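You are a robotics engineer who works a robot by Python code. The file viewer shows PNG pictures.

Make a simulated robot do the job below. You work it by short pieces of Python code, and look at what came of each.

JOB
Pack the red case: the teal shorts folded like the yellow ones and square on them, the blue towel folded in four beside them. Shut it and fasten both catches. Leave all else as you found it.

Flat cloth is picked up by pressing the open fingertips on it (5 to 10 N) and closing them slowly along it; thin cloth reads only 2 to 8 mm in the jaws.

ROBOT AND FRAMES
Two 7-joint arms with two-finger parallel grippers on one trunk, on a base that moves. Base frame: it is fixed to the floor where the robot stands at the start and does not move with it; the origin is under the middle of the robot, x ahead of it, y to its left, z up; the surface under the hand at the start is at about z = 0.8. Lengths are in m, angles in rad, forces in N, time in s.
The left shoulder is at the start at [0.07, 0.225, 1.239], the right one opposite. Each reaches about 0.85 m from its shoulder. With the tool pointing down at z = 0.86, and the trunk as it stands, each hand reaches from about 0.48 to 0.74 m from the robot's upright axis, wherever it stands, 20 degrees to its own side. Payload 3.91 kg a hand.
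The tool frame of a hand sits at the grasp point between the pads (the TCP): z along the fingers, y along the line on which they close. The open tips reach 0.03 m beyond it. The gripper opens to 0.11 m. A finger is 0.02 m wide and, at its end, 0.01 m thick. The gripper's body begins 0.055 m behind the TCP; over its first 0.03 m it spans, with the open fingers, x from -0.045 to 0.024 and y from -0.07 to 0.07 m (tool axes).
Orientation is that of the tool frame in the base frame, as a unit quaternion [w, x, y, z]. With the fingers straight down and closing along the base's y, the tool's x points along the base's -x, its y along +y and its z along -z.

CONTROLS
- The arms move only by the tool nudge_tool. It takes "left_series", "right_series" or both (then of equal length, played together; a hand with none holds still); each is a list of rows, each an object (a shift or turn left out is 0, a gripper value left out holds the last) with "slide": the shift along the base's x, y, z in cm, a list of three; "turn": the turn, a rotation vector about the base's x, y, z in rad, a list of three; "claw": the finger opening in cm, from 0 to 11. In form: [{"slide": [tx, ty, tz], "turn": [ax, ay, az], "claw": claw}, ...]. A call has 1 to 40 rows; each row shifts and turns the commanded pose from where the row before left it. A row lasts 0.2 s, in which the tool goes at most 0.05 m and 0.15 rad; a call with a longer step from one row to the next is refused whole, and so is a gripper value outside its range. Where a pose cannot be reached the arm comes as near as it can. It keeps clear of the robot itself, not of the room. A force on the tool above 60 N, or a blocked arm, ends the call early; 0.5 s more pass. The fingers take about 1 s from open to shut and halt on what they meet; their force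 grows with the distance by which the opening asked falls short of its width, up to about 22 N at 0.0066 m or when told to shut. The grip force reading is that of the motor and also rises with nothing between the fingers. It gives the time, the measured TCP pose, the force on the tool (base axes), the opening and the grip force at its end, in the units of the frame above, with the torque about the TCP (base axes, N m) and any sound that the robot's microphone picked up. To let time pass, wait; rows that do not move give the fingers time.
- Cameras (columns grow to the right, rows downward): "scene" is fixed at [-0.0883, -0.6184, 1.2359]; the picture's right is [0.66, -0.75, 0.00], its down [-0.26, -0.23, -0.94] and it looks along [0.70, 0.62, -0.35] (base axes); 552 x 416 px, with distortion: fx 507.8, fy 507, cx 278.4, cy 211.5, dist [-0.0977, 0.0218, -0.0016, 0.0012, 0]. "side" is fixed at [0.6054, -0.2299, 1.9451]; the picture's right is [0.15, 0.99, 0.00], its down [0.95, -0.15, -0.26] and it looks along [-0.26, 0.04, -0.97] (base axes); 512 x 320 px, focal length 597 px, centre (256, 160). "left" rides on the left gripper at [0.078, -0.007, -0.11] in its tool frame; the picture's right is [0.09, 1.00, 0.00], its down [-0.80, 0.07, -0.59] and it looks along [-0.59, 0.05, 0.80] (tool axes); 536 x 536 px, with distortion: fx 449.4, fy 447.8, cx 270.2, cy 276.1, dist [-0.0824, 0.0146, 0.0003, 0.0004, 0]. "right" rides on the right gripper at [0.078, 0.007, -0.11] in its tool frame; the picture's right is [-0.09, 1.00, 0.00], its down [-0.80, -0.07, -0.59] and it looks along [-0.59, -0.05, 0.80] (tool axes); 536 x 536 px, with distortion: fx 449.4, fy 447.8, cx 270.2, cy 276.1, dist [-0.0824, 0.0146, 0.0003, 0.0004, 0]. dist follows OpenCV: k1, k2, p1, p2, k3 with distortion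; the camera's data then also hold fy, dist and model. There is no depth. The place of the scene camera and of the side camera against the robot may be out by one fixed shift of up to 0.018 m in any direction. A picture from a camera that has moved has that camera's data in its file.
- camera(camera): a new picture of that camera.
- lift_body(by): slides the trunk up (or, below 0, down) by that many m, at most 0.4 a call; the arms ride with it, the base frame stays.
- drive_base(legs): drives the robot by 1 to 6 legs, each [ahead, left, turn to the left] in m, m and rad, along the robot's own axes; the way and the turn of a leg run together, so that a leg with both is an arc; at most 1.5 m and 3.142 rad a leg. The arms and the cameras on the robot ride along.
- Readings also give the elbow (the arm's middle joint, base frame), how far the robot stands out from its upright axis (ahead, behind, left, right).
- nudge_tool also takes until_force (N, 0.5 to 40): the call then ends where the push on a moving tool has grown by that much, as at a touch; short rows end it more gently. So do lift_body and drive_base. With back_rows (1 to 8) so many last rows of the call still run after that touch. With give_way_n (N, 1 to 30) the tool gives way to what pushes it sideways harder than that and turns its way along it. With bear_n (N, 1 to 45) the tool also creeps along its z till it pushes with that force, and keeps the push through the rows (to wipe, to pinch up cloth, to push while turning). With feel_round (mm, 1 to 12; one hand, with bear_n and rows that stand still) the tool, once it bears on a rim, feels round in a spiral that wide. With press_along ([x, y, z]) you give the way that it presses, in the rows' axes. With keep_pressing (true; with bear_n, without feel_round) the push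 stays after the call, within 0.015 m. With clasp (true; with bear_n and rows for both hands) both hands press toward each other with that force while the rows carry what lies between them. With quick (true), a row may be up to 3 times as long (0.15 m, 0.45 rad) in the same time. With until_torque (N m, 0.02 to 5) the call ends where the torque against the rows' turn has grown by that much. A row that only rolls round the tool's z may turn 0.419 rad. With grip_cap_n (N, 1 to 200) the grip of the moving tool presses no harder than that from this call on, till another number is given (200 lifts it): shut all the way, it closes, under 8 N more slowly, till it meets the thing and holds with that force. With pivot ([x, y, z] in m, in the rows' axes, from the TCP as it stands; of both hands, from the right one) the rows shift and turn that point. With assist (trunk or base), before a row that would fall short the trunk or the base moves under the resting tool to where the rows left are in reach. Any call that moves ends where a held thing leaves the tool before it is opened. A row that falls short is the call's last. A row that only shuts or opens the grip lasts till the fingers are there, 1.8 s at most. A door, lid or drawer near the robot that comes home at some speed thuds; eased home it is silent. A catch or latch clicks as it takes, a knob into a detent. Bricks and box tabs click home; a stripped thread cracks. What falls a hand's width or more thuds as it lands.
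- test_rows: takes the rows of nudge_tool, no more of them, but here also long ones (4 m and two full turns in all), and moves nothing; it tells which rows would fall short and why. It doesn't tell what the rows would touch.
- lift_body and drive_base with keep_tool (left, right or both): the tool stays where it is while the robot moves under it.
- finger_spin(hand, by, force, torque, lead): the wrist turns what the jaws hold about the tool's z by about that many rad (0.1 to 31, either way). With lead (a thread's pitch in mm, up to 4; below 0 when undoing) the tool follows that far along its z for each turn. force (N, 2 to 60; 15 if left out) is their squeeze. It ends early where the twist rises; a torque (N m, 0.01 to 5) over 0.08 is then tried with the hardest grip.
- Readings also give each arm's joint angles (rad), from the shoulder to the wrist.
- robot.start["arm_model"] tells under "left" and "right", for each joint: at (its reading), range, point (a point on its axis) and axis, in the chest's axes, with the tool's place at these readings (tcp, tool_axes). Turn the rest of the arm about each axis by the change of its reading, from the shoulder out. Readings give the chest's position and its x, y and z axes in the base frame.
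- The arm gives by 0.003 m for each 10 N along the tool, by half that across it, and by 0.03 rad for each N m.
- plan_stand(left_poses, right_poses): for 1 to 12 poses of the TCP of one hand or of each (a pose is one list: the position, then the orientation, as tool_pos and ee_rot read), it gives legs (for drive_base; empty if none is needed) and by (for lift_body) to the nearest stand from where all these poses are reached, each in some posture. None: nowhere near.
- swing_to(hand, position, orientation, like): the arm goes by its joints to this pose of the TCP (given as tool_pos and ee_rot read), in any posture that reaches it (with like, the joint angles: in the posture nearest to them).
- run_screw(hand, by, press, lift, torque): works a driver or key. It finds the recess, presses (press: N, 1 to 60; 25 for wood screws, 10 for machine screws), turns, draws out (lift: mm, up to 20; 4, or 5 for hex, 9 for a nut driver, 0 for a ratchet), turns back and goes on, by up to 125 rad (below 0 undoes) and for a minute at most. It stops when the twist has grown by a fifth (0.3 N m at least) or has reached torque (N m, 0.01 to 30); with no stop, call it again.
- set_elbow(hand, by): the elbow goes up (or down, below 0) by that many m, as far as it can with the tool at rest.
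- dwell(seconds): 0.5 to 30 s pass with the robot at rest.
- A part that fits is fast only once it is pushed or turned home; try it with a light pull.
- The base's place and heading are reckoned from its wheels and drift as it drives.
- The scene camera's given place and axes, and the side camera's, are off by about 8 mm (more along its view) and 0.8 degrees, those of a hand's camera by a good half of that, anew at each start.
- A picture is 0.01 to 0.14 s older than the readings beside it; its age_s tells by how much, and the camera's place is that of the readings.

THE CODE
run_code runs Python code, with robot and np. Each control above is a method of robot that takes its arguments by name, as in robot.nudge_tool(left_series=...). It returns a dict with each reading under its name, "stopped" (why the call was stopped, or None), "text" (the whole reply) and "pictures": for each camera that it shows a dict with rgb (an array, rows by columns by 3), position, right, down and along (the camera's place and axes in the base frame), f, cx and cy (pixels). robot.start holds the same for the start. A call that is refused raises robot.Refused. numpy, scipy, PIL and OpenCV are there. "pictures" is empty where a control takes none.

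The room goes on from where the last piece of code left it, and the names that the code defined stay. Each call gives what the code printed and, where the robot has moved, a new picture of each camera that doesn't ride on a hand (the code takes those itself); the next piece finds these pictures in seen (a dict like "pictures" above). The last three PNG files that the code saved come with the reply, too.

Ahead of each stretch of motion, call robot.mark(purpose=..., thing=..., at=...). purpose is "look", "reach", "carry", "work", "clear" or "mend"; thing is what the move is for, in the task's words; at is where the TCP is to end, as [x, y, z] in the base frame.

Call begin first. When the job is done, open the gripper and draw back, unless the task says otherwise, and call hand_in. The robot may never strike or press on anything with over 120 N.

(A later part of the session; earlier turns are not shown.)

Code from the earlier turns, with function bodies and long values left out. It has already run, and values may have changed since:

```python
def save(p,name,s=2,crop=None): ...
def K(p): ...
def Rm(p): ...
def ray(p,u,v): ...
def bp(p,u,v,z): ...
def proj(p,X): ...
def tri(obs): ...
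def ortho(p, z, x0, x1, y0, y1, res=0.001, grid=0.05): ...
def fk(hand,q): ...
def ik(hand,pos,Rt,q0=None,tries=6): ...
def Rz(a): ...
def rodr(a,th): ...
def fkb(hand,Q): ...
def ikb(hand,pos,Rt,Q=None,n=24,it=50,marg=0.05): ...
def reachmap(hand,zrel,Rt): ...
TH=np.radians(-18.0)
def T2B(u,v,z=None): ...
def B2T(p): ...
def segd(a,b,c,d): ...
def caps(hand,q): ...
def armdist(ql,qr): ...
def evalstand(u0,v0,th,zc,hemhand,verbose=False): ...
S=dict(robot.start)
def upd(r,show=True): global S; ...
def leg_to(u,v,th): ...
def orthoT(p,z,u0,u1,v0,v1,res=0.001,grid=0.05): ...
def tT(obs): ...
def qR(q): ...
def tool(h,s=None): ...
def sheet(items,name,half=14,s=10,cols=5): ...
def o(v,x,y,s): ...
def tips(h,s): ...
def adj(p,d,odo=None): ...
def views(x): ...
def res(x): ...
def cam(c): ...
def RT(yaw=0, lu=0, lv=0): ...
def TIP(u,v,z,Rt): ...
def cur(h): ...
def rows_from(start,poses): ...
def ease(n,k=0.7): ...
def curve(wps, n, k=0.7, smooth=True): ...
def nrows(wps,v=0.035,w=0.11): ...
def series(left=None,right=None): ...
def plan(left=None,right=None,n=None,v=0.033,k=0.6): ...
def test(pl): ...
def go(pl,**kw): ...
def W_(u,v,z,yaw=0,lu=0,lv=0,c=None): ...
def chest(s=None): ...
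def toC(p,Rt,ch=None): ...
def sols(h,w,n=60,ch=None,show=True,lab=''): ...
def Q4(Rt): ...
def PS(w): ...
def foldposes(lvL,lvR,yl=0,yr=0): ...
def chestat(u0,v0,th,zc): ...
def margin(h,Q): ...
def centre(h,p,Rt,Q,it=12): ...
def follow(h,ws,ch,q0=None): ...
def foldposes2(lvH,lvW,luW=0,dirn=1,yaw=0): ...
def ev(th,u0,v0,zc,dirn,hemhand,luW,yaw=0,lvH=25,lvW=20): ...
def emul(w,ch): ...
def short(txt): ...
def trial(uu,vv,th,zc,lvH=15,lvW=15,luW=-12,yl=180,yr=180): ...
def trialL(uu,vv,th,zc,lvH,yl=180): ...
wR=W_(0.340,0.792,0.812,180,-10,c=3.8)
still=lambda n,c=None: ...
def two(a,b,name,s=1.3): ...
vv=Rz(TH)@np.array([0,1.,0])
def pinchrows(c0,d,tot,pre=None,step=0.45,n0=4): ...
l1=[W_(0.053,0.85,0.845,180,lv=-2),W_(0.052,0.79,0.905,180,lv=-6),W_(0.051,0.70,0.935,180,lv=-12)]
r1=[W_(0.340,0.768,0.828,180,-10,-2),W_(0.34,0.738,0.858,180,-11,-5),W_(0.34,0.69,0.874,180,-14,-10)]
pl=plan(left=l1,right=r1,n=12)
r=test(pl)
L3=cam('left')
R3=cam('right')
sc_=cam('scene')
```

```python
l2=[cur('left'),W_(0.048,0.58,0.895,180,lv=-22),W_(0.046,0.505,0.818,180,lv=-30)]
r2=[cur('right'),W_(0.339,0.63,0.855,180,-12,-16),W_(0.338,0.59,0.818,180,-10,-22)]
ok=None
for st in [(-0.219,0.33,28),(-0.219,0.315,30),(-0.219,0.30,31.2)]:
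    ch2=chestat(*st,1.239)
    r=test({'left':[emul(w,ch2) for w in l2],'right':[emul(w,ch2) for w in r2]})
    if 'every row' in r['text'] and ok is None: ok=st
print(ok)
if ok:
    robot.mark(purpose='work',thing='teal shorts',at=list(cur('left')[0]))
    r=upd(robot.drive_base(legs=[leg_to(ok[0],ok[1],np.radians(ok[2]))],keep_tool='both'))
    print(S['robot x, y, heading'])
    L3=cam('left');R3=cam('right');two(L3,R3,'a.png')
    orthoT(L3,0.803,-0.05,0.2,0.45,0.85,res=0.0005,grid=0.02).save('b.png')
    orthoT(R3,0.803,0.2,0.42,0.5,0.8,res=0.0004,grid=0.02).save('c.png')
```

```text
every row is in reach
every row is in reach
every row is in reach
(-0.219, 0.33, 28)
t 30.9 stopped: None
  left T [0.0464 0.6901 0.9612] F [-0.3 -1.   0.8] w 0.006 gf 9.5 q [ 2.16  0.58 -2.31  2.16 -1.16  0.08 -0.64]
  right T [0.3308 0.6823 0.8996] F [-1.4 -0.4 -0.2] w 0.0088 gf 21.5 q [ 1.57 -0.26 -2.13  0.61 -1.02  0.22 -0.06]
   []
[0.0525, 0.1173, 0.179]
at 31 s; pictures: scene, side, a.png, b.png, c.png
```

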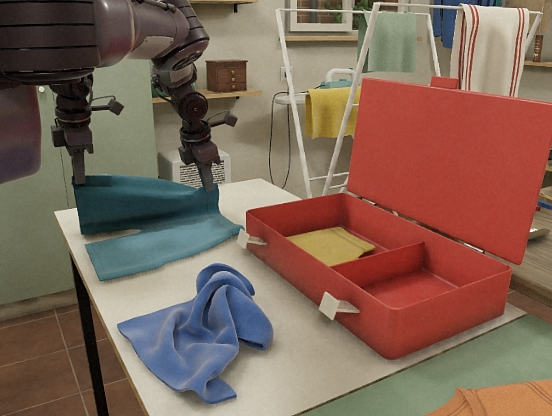

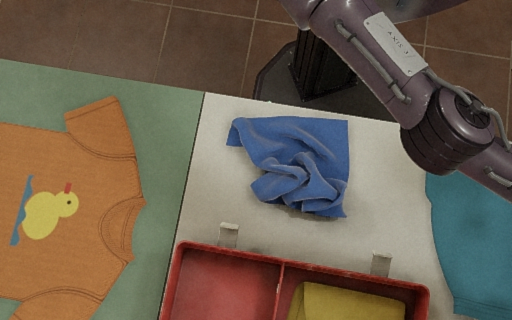

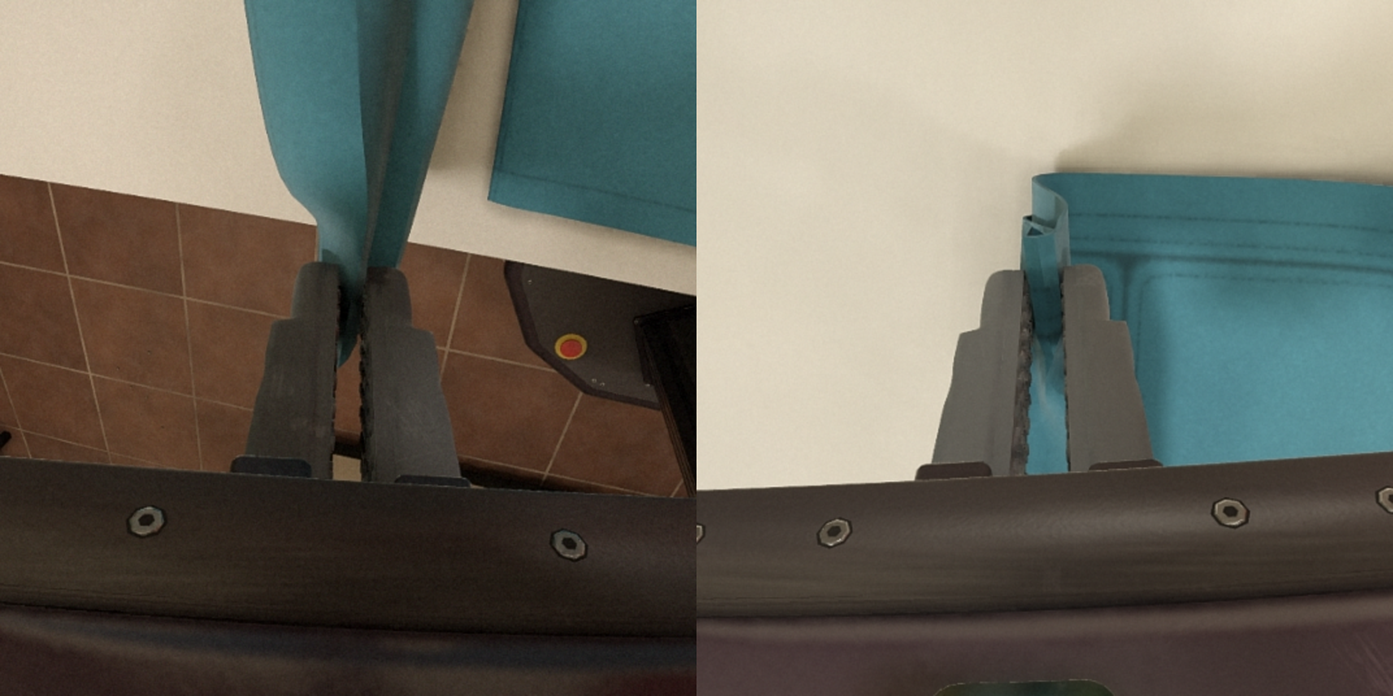

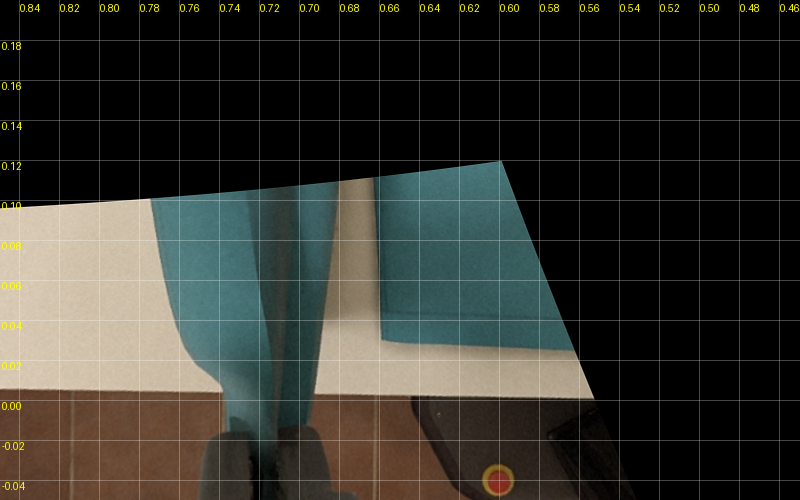

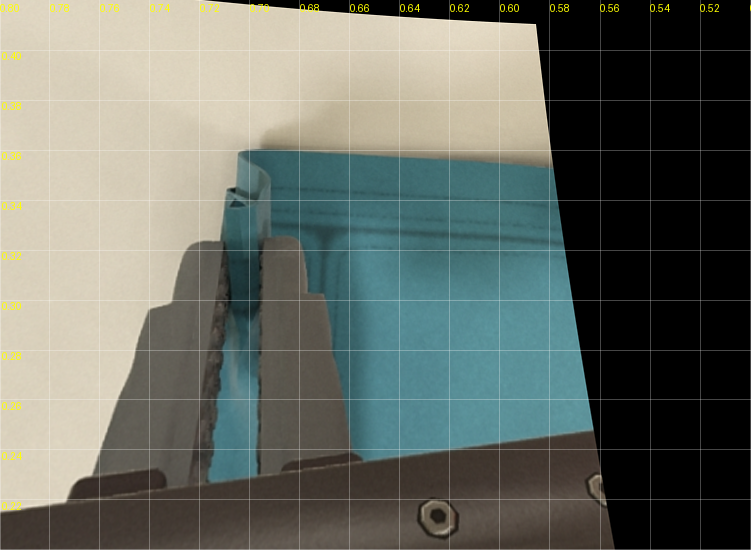

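```python
l2=[W_(0.047,0.59,0.905,180,lv=-21),W_(0.045,0.512,0.826,180,lv=-30)]
r2=[W_(0.336,0.628,0.858,180,-12,-16),W_(0.334,0.586,0.824,180,-10,-22)]
pl=plan(left=l2,right=r2,n=11)
r=test(pl)
robot.mark(purpose='work',thing='teal shorts',at=list(l2[-1][0]))
if 'every row' in r['text']: go(pl)
L3=cam('left');R3=cam('right');two(L3,R3,'a.png')
sc_=cam('scene');save(sc_,'b.png',5,(40,120,270,300))
```

```text
every row is in reach
t 35.3 stopped: None
  left T [0.0458 0.4956 0.8524] F [-1.6 -0.1  2.1] w 0.005 gf 21.9 q [ 1.72 -0.35 -2.21  1.81 -1.4   0.01  0.06]
  right T [0.3291 0.5726 0.8519] F [-0.5 -0.4  0.2] w 0.0076 gf 18.5 q [ 1.56  0.35 -2.05  1.36 -0.7  -0.08 -0.04]
   ["left joints allow a turn about the tool's z of: [0.0, -2.967]", "right joints allow a turn about the tool's z of: [4.887, -3.316]"]
at 36 s; pictures: scene, side, a.png, b.png
```

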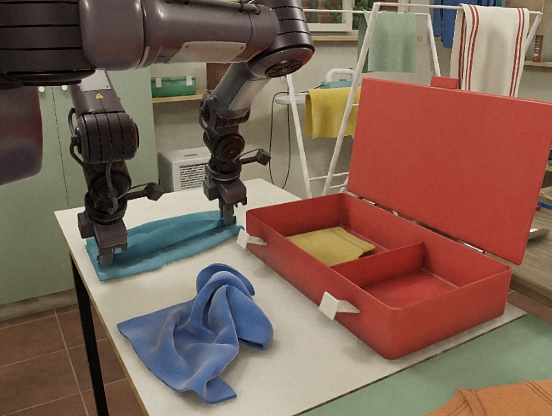

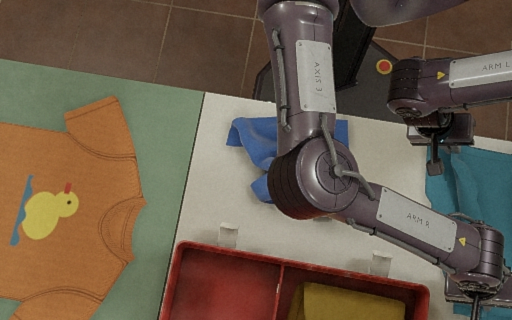

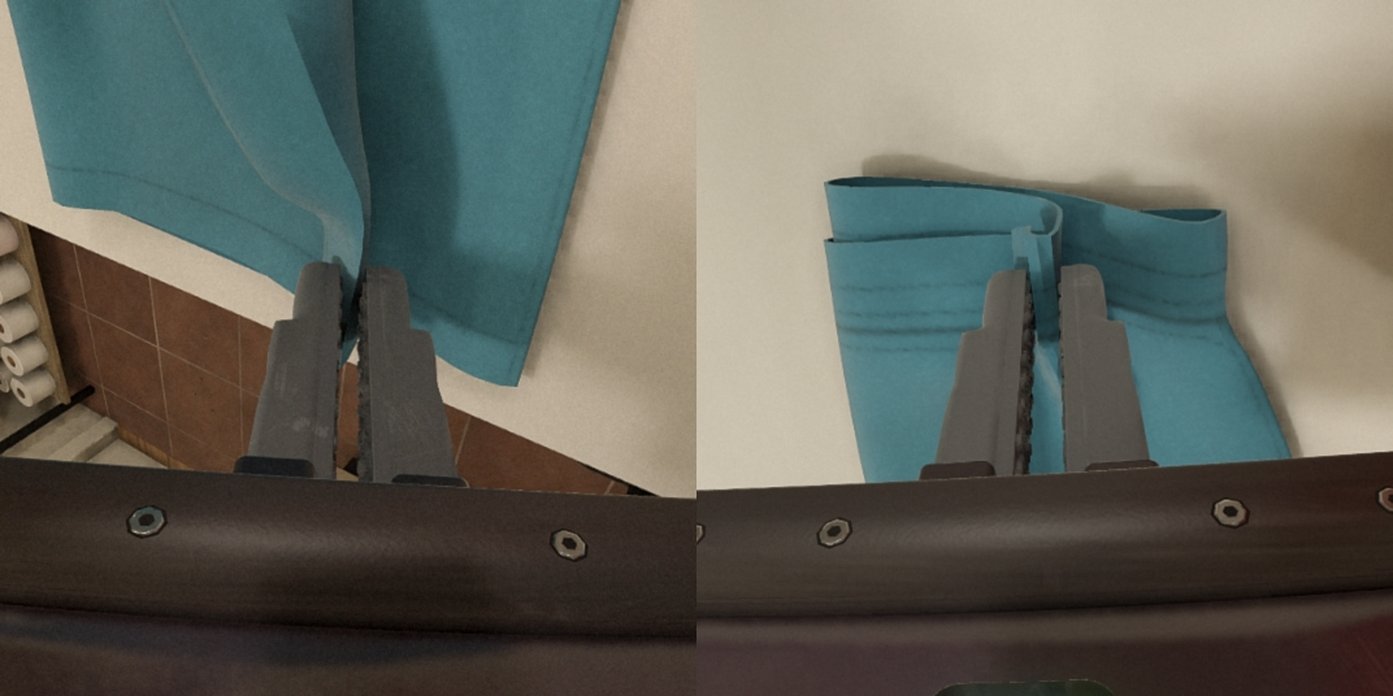

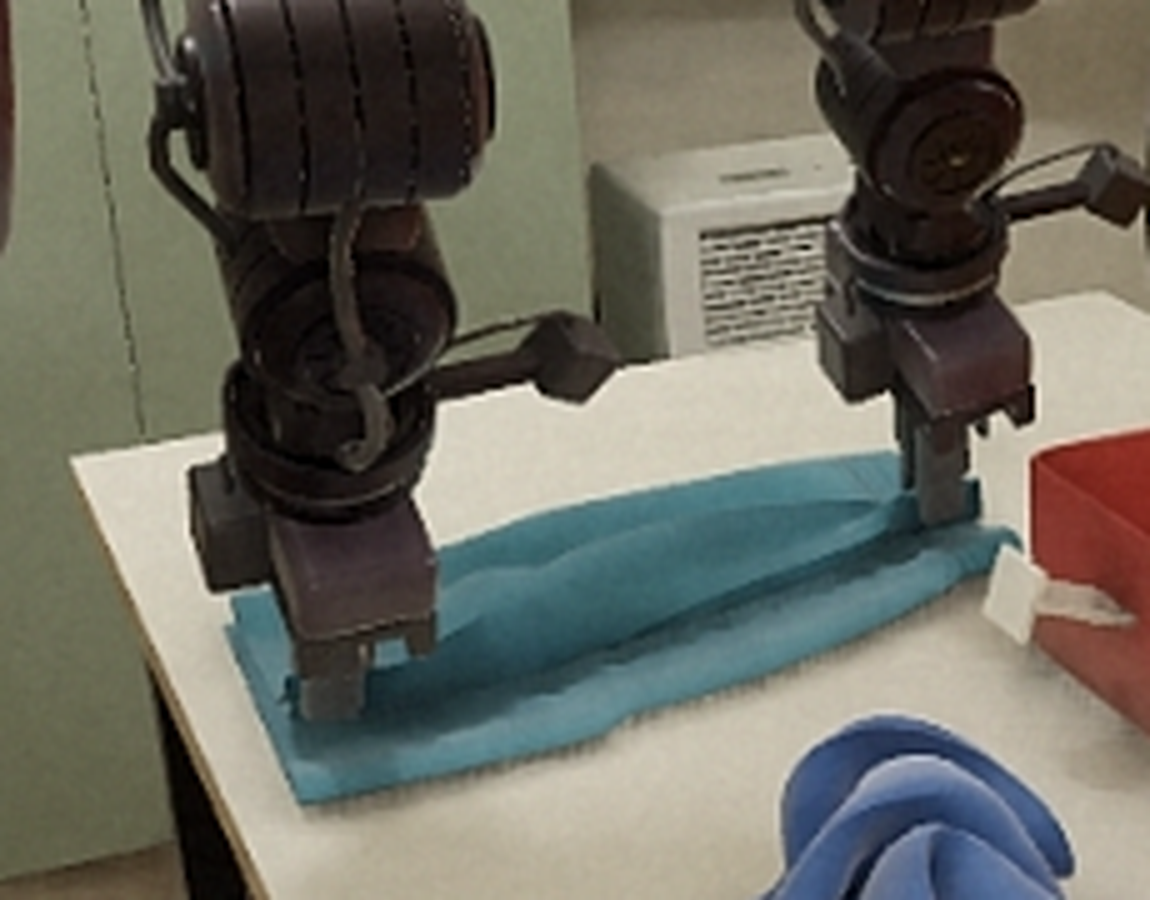

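```python
def bT(p,u,v,z,s=1.0,off=0): return B2T(bp(p,(u+0.5)/s-0.5-off,(v+0.5)/s-0.5,z)).round(4)
print('A',bT(L3,518,386,0.804,1.3),'top inner hem',bT(L3,55,204,0.81,1.3))
print('C',bT(R3,1225,211,0.805,1.3,536),'fold lo',bT(R3,825,181,0.808,1.3,536),'top edge at fold',bT(R3,825,240,0.822,1.3,536),'top edge at pinch',bT(R3,1040,232,0.828,1.3,536))
orthoT(R3,0.812,0.24,0.42,0.48,0.74,res=0.0003,grid=0.02).save('a.png')
orthoT(L3,0.808,-0.02,0.16,0.42,0.72,res=0.0003,grid=0.02).save('b.png')
```

```text
A [0.0192 0.4647 0.804 ] top inner hem [0.0261 0.6604 0.81  ]
C [0.3504 0.54   0.805 ] fold lo [0.3569 0.6714 0.808 ] top edge at fold [0.3405 0.6631 0.822 ] top edge at pinch [0.3482 0.5832 0.828 ]
at 36 s; pictures: a.png, b.png
```

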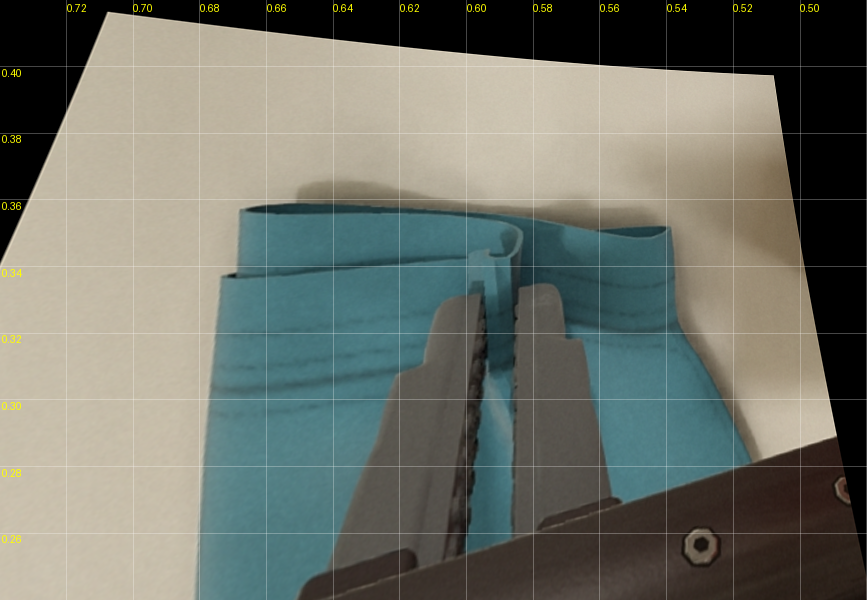

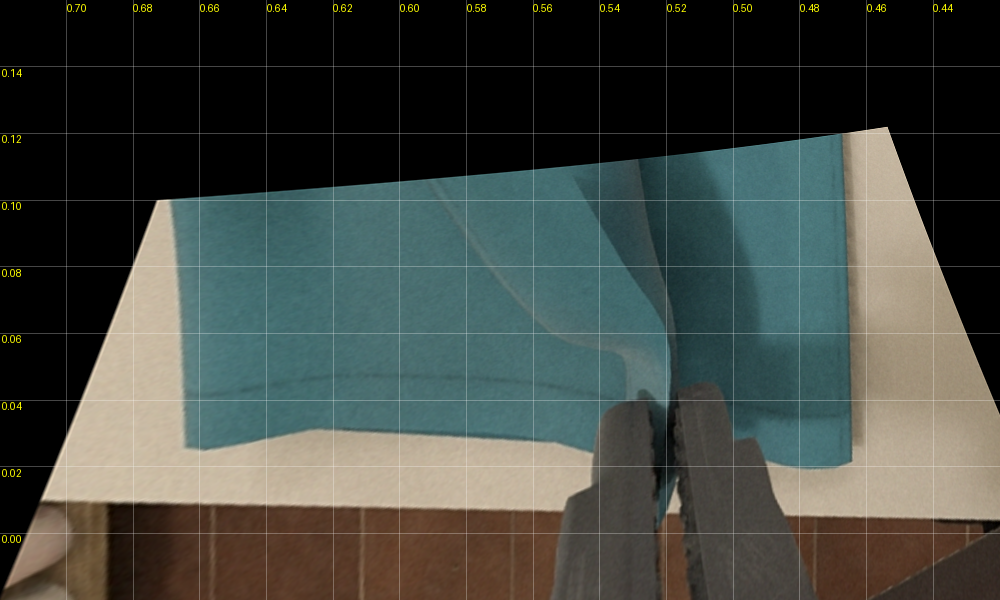

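```python
l=[W_(0.045,0.512,0.826,180,lv=-30,c=2.5)]*2+[W_(0.045,0.508,0.827,180,lv=-28,c=3.2),W_(0.045,0.497,0.830,180,lv=-25),W_(0.045,0.485,0.836,180,lv=-21),W_(0.047,0.478,0.85,180,lv=-17),W_(0.052,0.48,0.875,180,lv=-13),W_(0.06,0.49,0.905,180,lv=-9),W_(0.07,0.505,0.935,180,lv=-5,c=6),W_(0.08,0.52,0.96,180,lv=-2),W_(0.085,0.53,0.97,180)]
rr=[W_(0.334,0.586,0.824,180,-10,-22,c=2.5)]*2+[W_(0.334,0.582,0.826,180,-10,-21,c=3.2),W_(0.334,0.571,0.830,180,-10,-19),W_(0.334,0.560,0.836,180,-10,-16),W_(0.334,0.553,0.85,180,-10,-13),W_(0.334,0.55,0.875,180,-10,-10),W_(0.334,0.55,0.905,180,-9,-7),W_(0.334,0.555,0.935,180,-8,-4,c=6),W_(0.334,0.56,0.96,180,-7,-2),W_(0.334,0.56,0.97,180,-6)]
pl={'left':l,'right':rr};r=test(pl)
robot.mark(purpose='clear',thing='teal shorts',at=list(l[-1][0]))
if 'every row' in r['text']: go(pl)
L3=cam('left');R3=cam('right');two(L3,R3,'a.png')
sc_=cam('scene');save(sc_,'b.png',5,(40,120,270,300))
orthoT(R3,0.81,0.0,0.42,0.42,0.76,res=0.0005,grid=0.02).save('c.png')
```

```text
every row is in reach
t 38.9 stopped: None
  left T [0.0846 0.5305 0.9992] F [-2.2 -0.6  0.4] w 0.0604 gf 0.2 q [ 2.06  0.34 -1.96  2.1  -1.15  0.28 -0.34]
  right T [0.3309 0.5615 1.0001] F [ 0.1 -1.3  0.3] w 0.0595 gf 0.1 q [ 1.88  0.08 -2.05  1.13 -1.28  0.36 -0.04]
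   ["left joints allow a turn about the tool's z of: [2.793, -3.316]", "right joints allow a turn about the tool's z of: [3.142, -3.316]"]
at 39 s; pictures: scene, side, a.png, b.png, c.png
```

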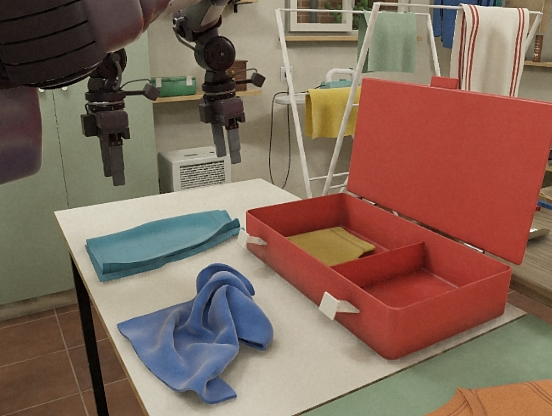

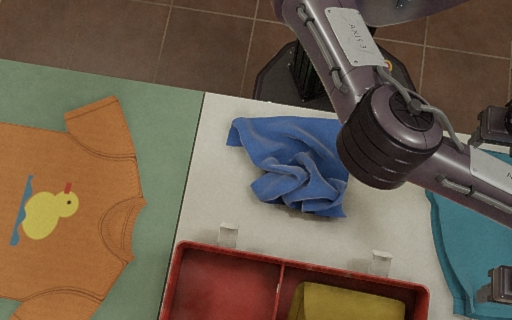

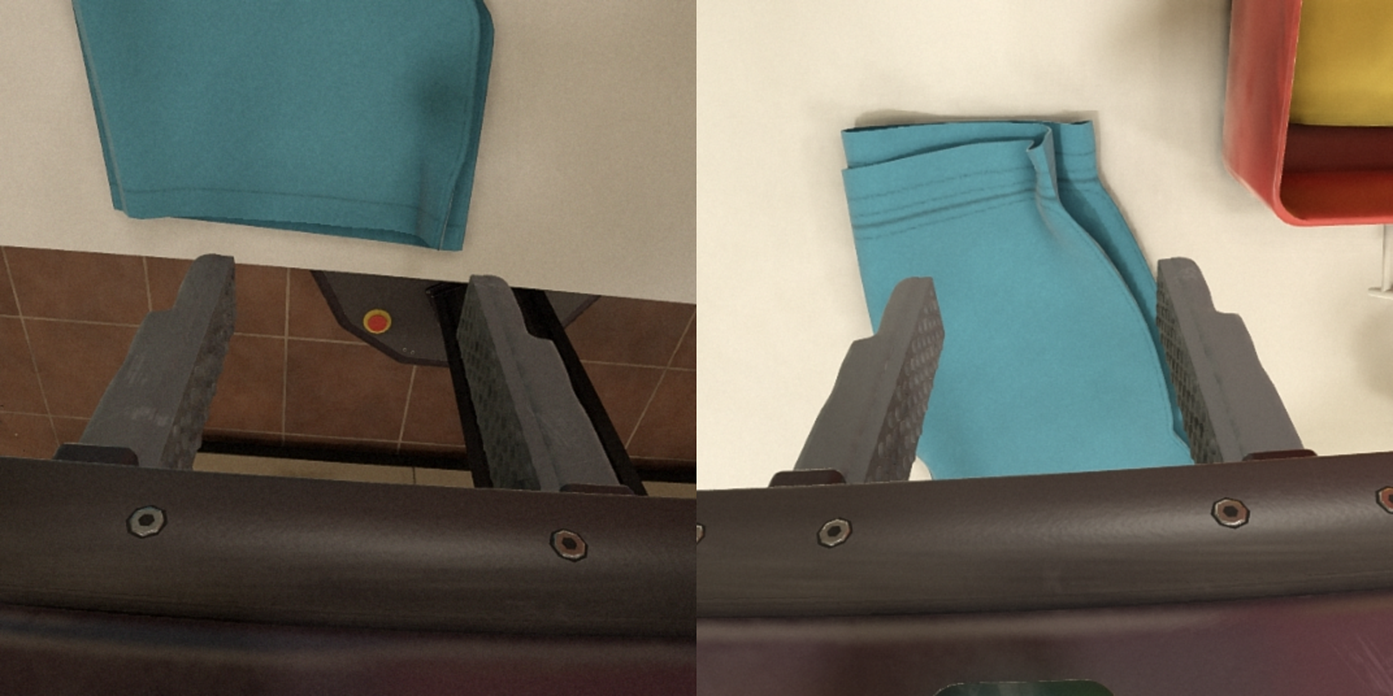

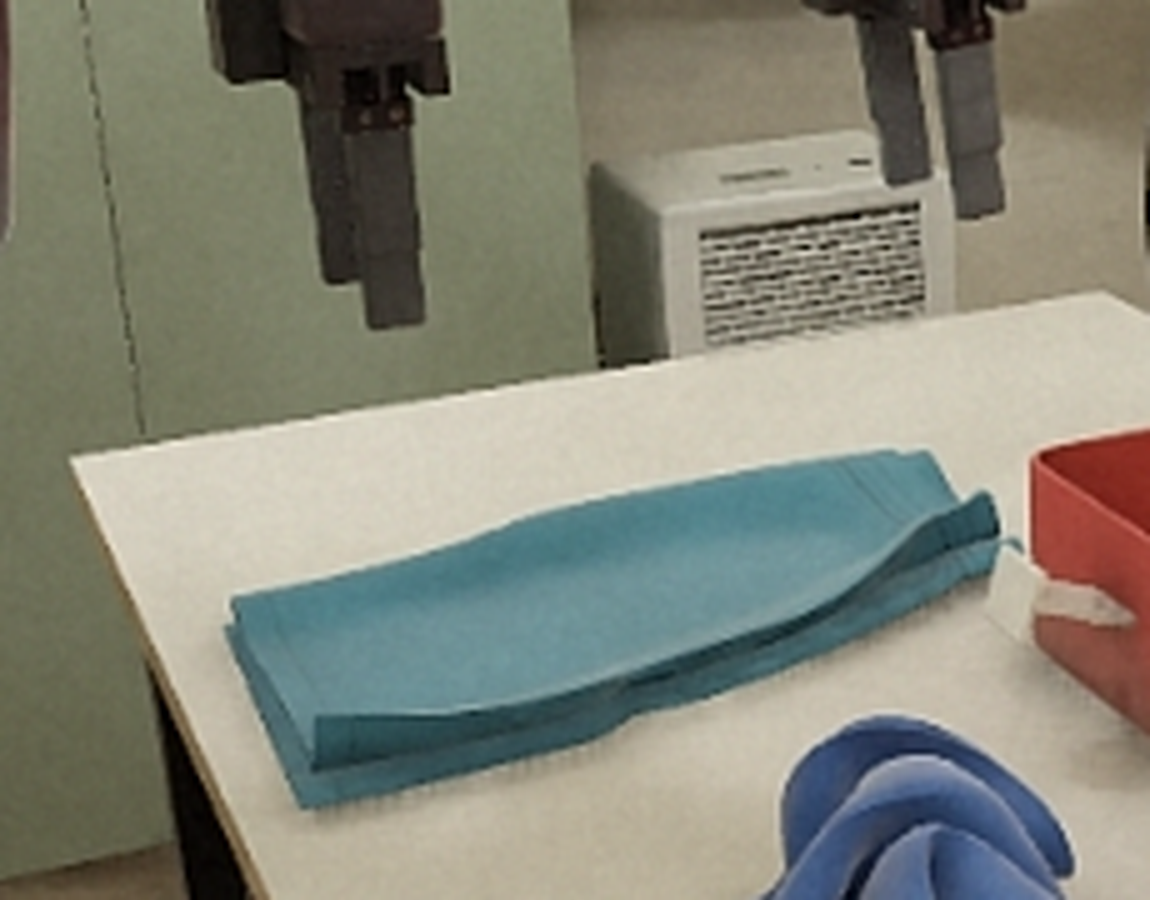

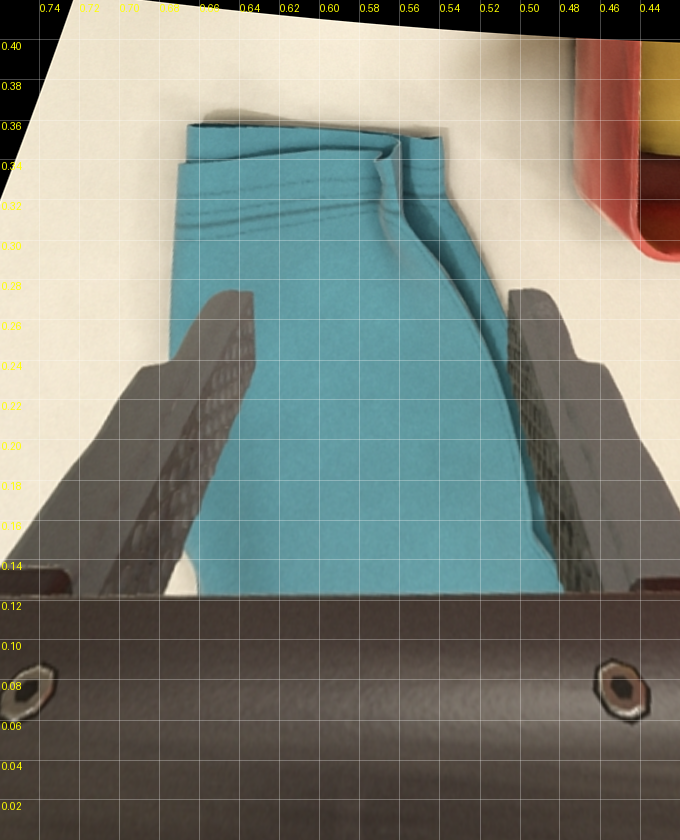

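```python
sd_=cam('side')
print('top edge at fold',tT([(R3,843/1.3-536,171/1.3),(sc_,40+895/5,120+452/5)]),tT([(R3,843/1.3-536,171/1.3),(sc_,40+930/5,120+452/5)]))
print('low edge at fold',tT([(R3,841/1.3-536,131/1.3),(sc_,40+930/5,120+452/5)]))
print('waist corner top',tT([(R3,1030/1.3-536,147/1.3),(sc_,40+985/5,120+492/5)]))
print('hem corner top',tT([(L3,441/1.3,249/1.3),(sc_,40+316/5,120+716/5)]))
print('hem inner top',tT([(L3,128/1.3,217/1.3),(sc_,40+232/5,120+598/5)]))
save(R3,'a.png',5,(90,70,330,200))
orthoT(L3,0.81,-0.02,0.2,0.42,0.76,res=0.0004,grid=0.02).save('b.png')
save(sc_,'c.png',12,(180,195,260,255))
```

```text
top edge at fold (array([0.3455, 0.6621, 0.82  ]), [0.0071, 0.0071]) (array([0.3529, 0.6558, 0.8233]), [0.0151, 0.0151])
low edge at fold (array([0.3638, 0.6603, 0.8164]), [0.0064, 0.0064])
waist corner top (array([0.3488, 0.5677, 0.8281]), [0.0051, 0.0051])
hem corner top (array([0.0352, 0.4802, 0.8304]), [0.0016, 0.0016])
hem inner top (array([0.0354, 0.6449, 0.8169]), [0.002, 0.002])
at 39 s; pictures: a.png, b.png, c.png
```

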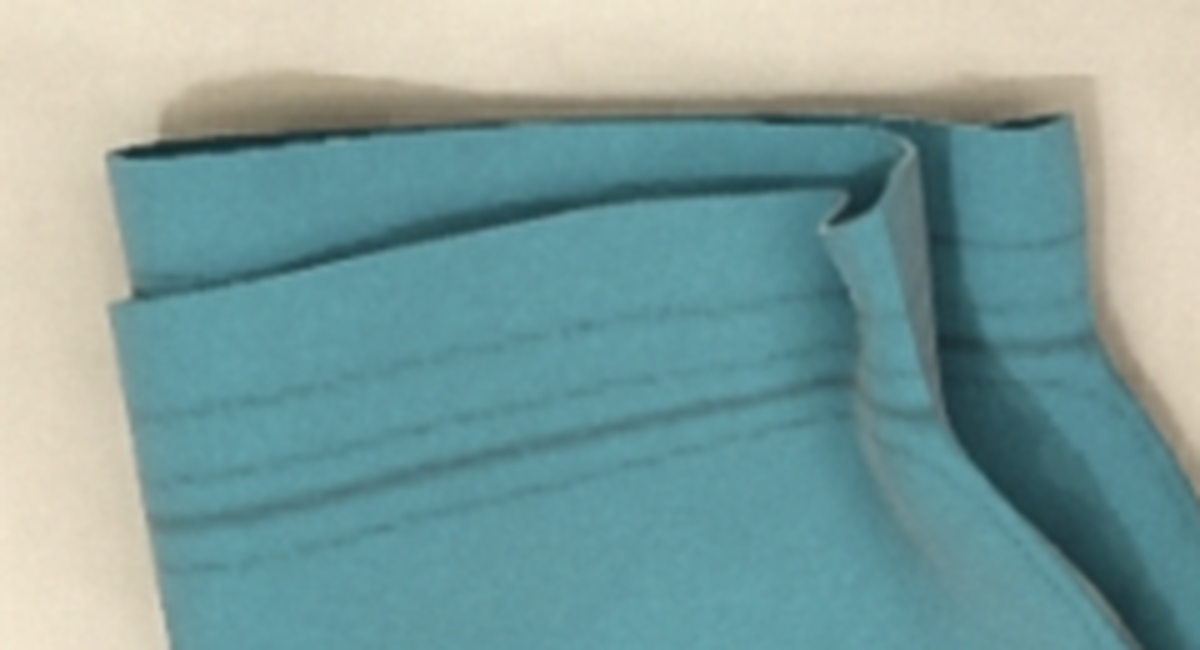

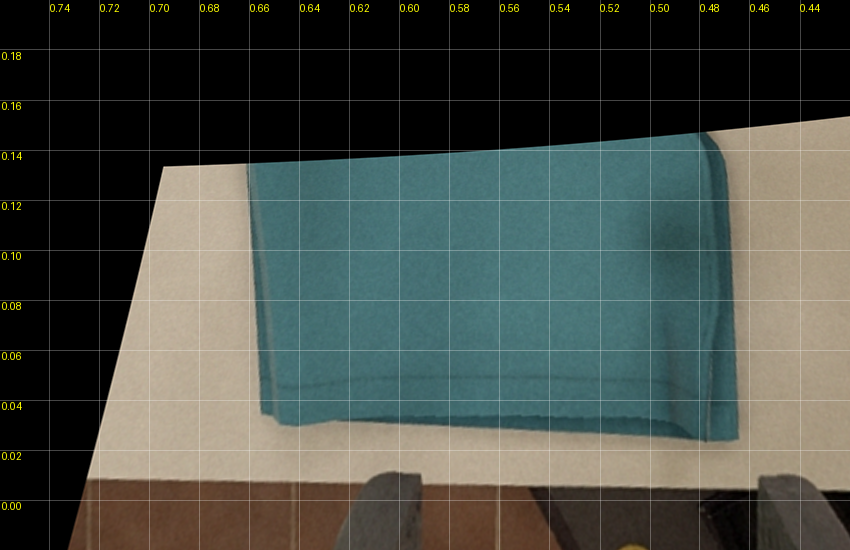

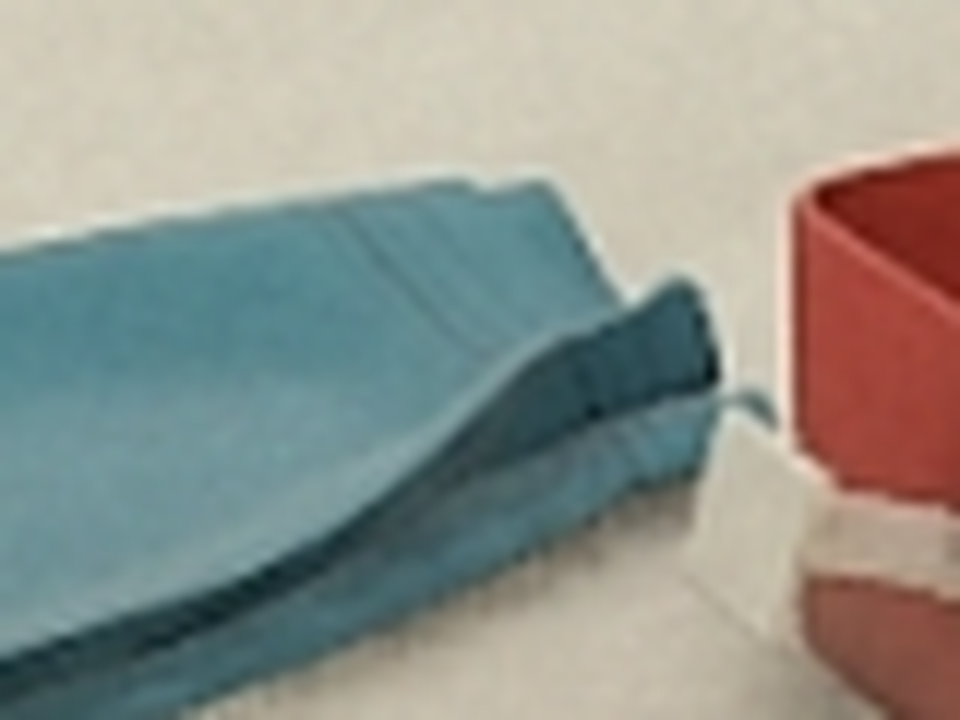

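```python
def seq2(vl=0.65,vr=0.515,dv=-0.225,sp=10):
    L_=lambda u,z,d=0,lu=0,c=None:W_(u,vl+d,z,270,lu,sp,c)
    R_=lambda u,z,d=0,lu=0,c=None:W_(u,vr+d,z,90,lu,-sp,c)
    st=[(0.167,0.88,0,0),(0.167,0.805,0,0),(0.19,1.0,0,-5),(0.3,1.09,dv*.5,-15),(0.46,1.07,dv,-28),(0.5,1.0,dv,-32),(0.44,0.91,dv,-30),(0.38,0.835,dv,-20)]
    return [L_(*s) for s in st],[R_(*s) for s in st]
l,rr=seq2()
for st in [(-0.17,0.47,0,1.239),(-0.2,0.47,0,1.239),(-0.17,0.47,0,1.30),(-0.2,0.47,0,1.30),(-0.219,0.58,0,1.239)]:
    ch=chestat(*st)
    print(st);r=test({'left':[emul(W_(0.12,0.66,0.97,225),ch)]+[emul(w,ch) for w in l],'right':[emul(W_(0.25,0.4,0.97,130),ch)]+[emul(w,ch) for w in rr]})
```

```text
(-0.17, 0.47, 0, 1.239)
every row is in reach
(-0.2, 0.47, 0, 1.239)
every row is in reach
(-0.17, 0.47, 0, 1.3)
every row is in reach
(-0.2, 0.47, 0, 1.3)
every row is in reach
(-0.219, 0.58, 0, 1.239)
left hand would fall short: row 6, 7 (row 6: the arm would meet the robot's body; short by 0.012 m and 0.017 rad; no clear posture reaches the last pose from here; it does with the base 0.1 m ahead and 0.0 to the left; it does with the tool turned by [0.192, -0.14, 0.087] rad about the base axes; with assist the robot looks for a place from which the rows are in reach)
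at 39 s; pictures: scene, side
```

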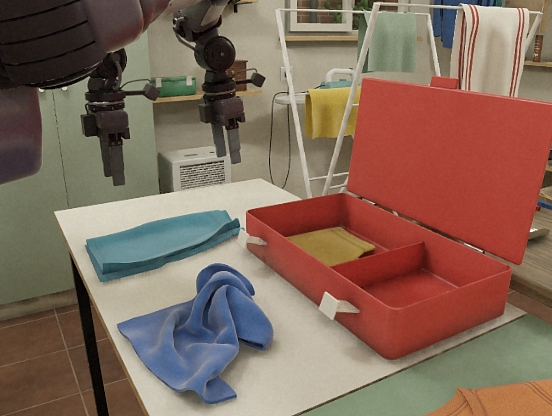

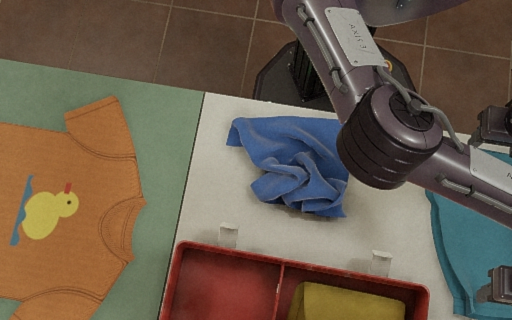

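```python
robot.mark(purpose='reach',thing='teal shorts',at=list(T2B(0.18,0.5,1.0)))
r=upd(robot.drive_base(legs=[leg_to(-0.185,0.47,0.0)]))
L4=cam('left');R4=cam('right');two(L4,R4,'a.png')
orthoT(L4,0.81,-0.02,0.26,0.35,0.76,res=0.0004,grid=0.02).save('b.png')
orthoT(R4,0.815,0.15,0.5,0.2,0.66,res=0.0004,grid=0.02).save('c.png')
```

```text
t 41.3 stopped: None
  left T [0.178  0.5149 0.9993] F [0.1 1.  1.3] w 0.0604 gf 0.0 q [ 2.06  0.34 -1.96  2.1  -1.15  0.28 -0.34]
  right T [0.4107 0.4287 1.0001] F [-0.6 -1.3  2. ] w 0.0595 gf 0.0 q [ 1.88  0.08 -2.05  1.13 -1.28  0.36 -0.04]
   []
at 41 s; pictures: scene, side, a.png, b.png, c.png
```

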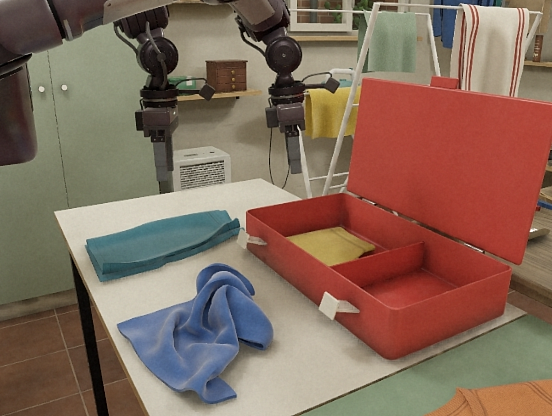

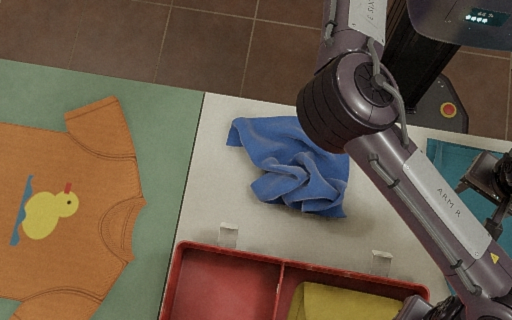

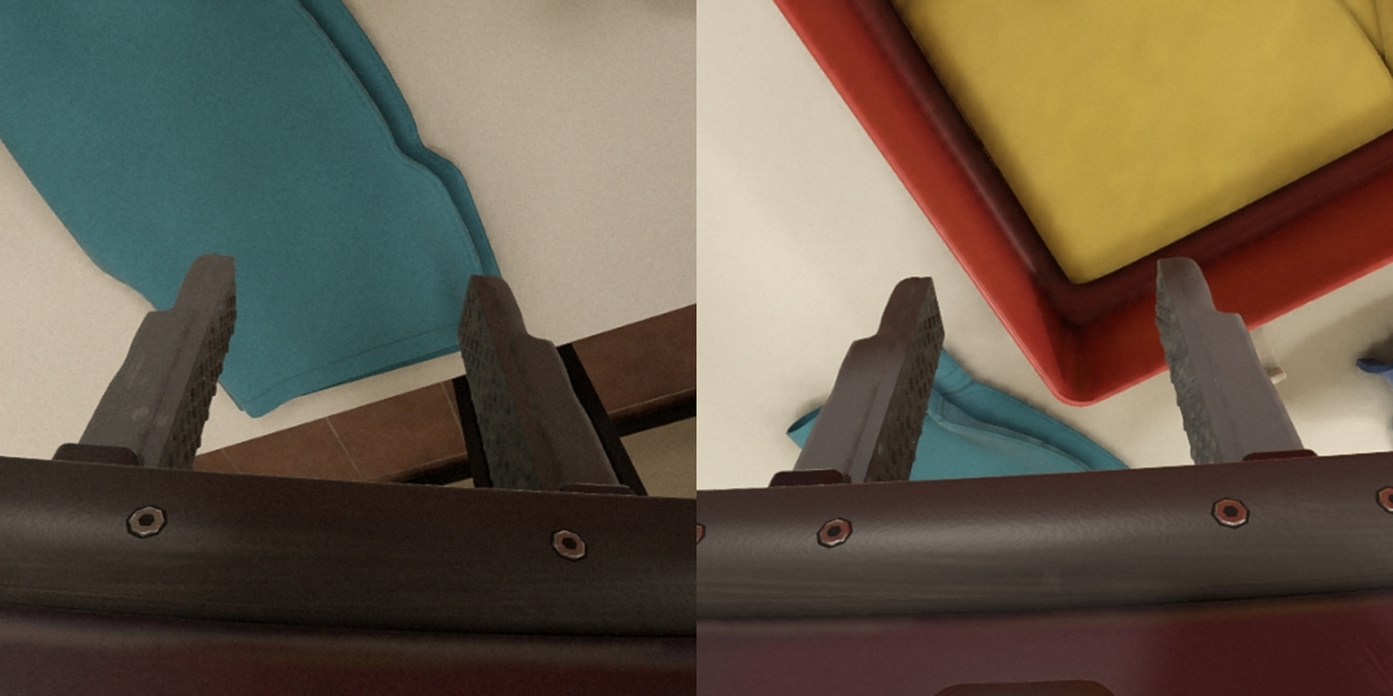

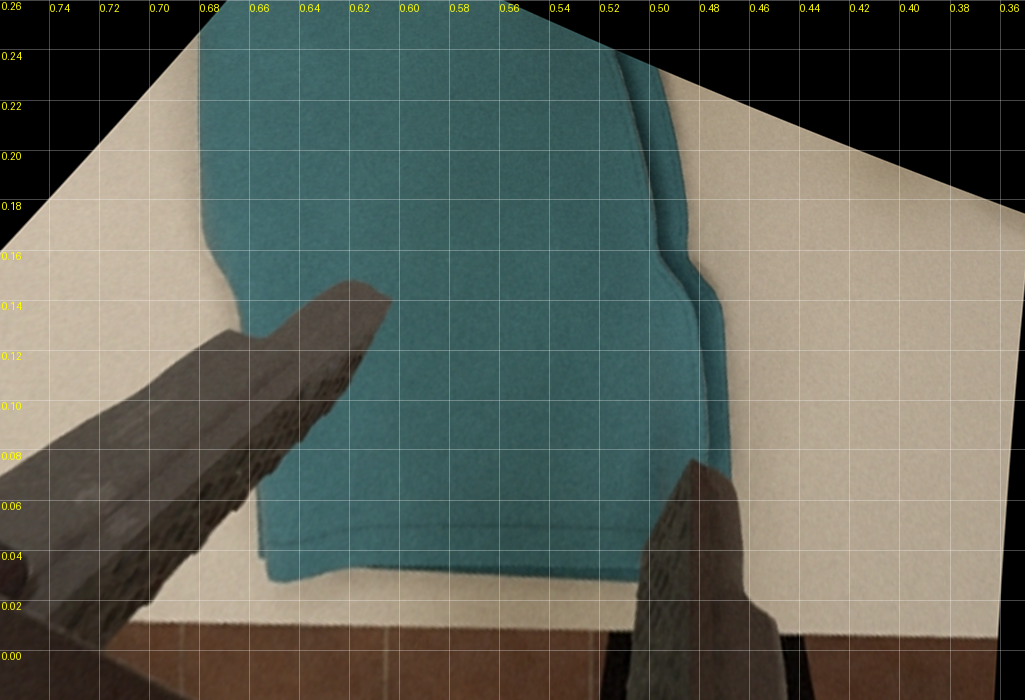

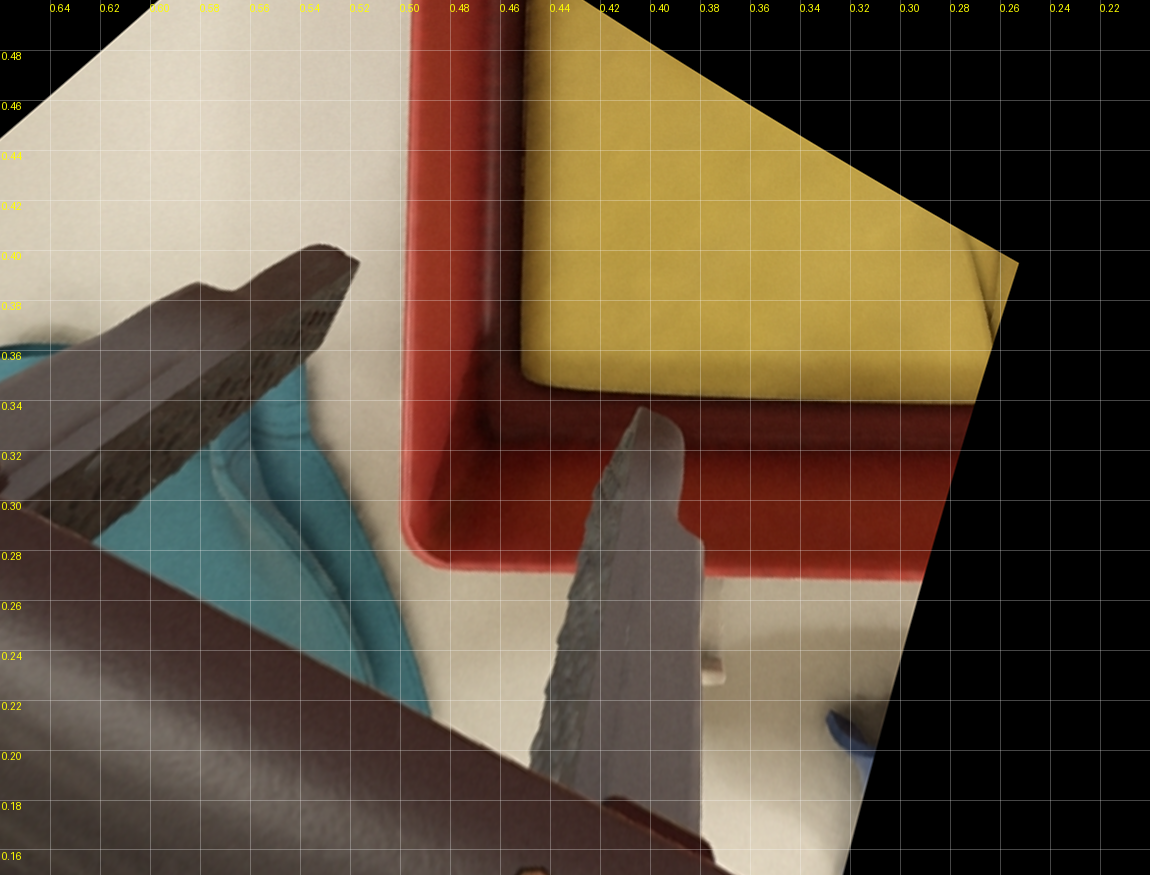

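```python
for sp in (0,4,8):
    wL=W_(0.173,0.653,0.835,268,0,sp,c=7.5);wR=W_(0.166,0.516,0.835,88,0,-sp,c=7.5)
    pl=plan(left=[W_(0.16,0.65,0.94,225,0,sp,c=7.5),wL],right=[W_(0.28,0.44,0.96,120,0,-sp,c=7.5),W_(0.18,0.505,0.89,93,0,-sp,c=7.5),wR])
    r=test(pl)
    if 'every row' in r['text']:break
print(sp,len(pl['left']))
if 'every row' in r['text']:
    robot.mark(purpose='reach',thing='teal shorts',at=list(wR[0]))
    go(pl)
    L4=cam('left');R4=cam('right');two(L4,R4,'a.png')
    sc_=cam('scene');save(sc_,'b.png',4,(40,60,320,300))
```

```text
every row is in reach
0 22
t 46.8 stopped: None
  left T [0.1732 0.6524 0.8659] F [-1.1  0.   0.6] w 0.0754 gf 0.1 q [ 1.73  0.77 -2.16  2.12 -1.1  -0.15  1.24]
  right T [0.1662 0.5147 0.8646] F [-1.  -1.4  0. ] w 0.0755 gf 0.1 q [ 1.62  0.06 -1.98  1.78 -1.16 -0.04  1.75]
   ["left joints allow a turn about the tool's z of: [4.363, -1.745]", "right joints allow a turn about the tool's z of: [1.396, -3.665]"]
at 47 s; pictures: scene, side, a.png, b.png
```

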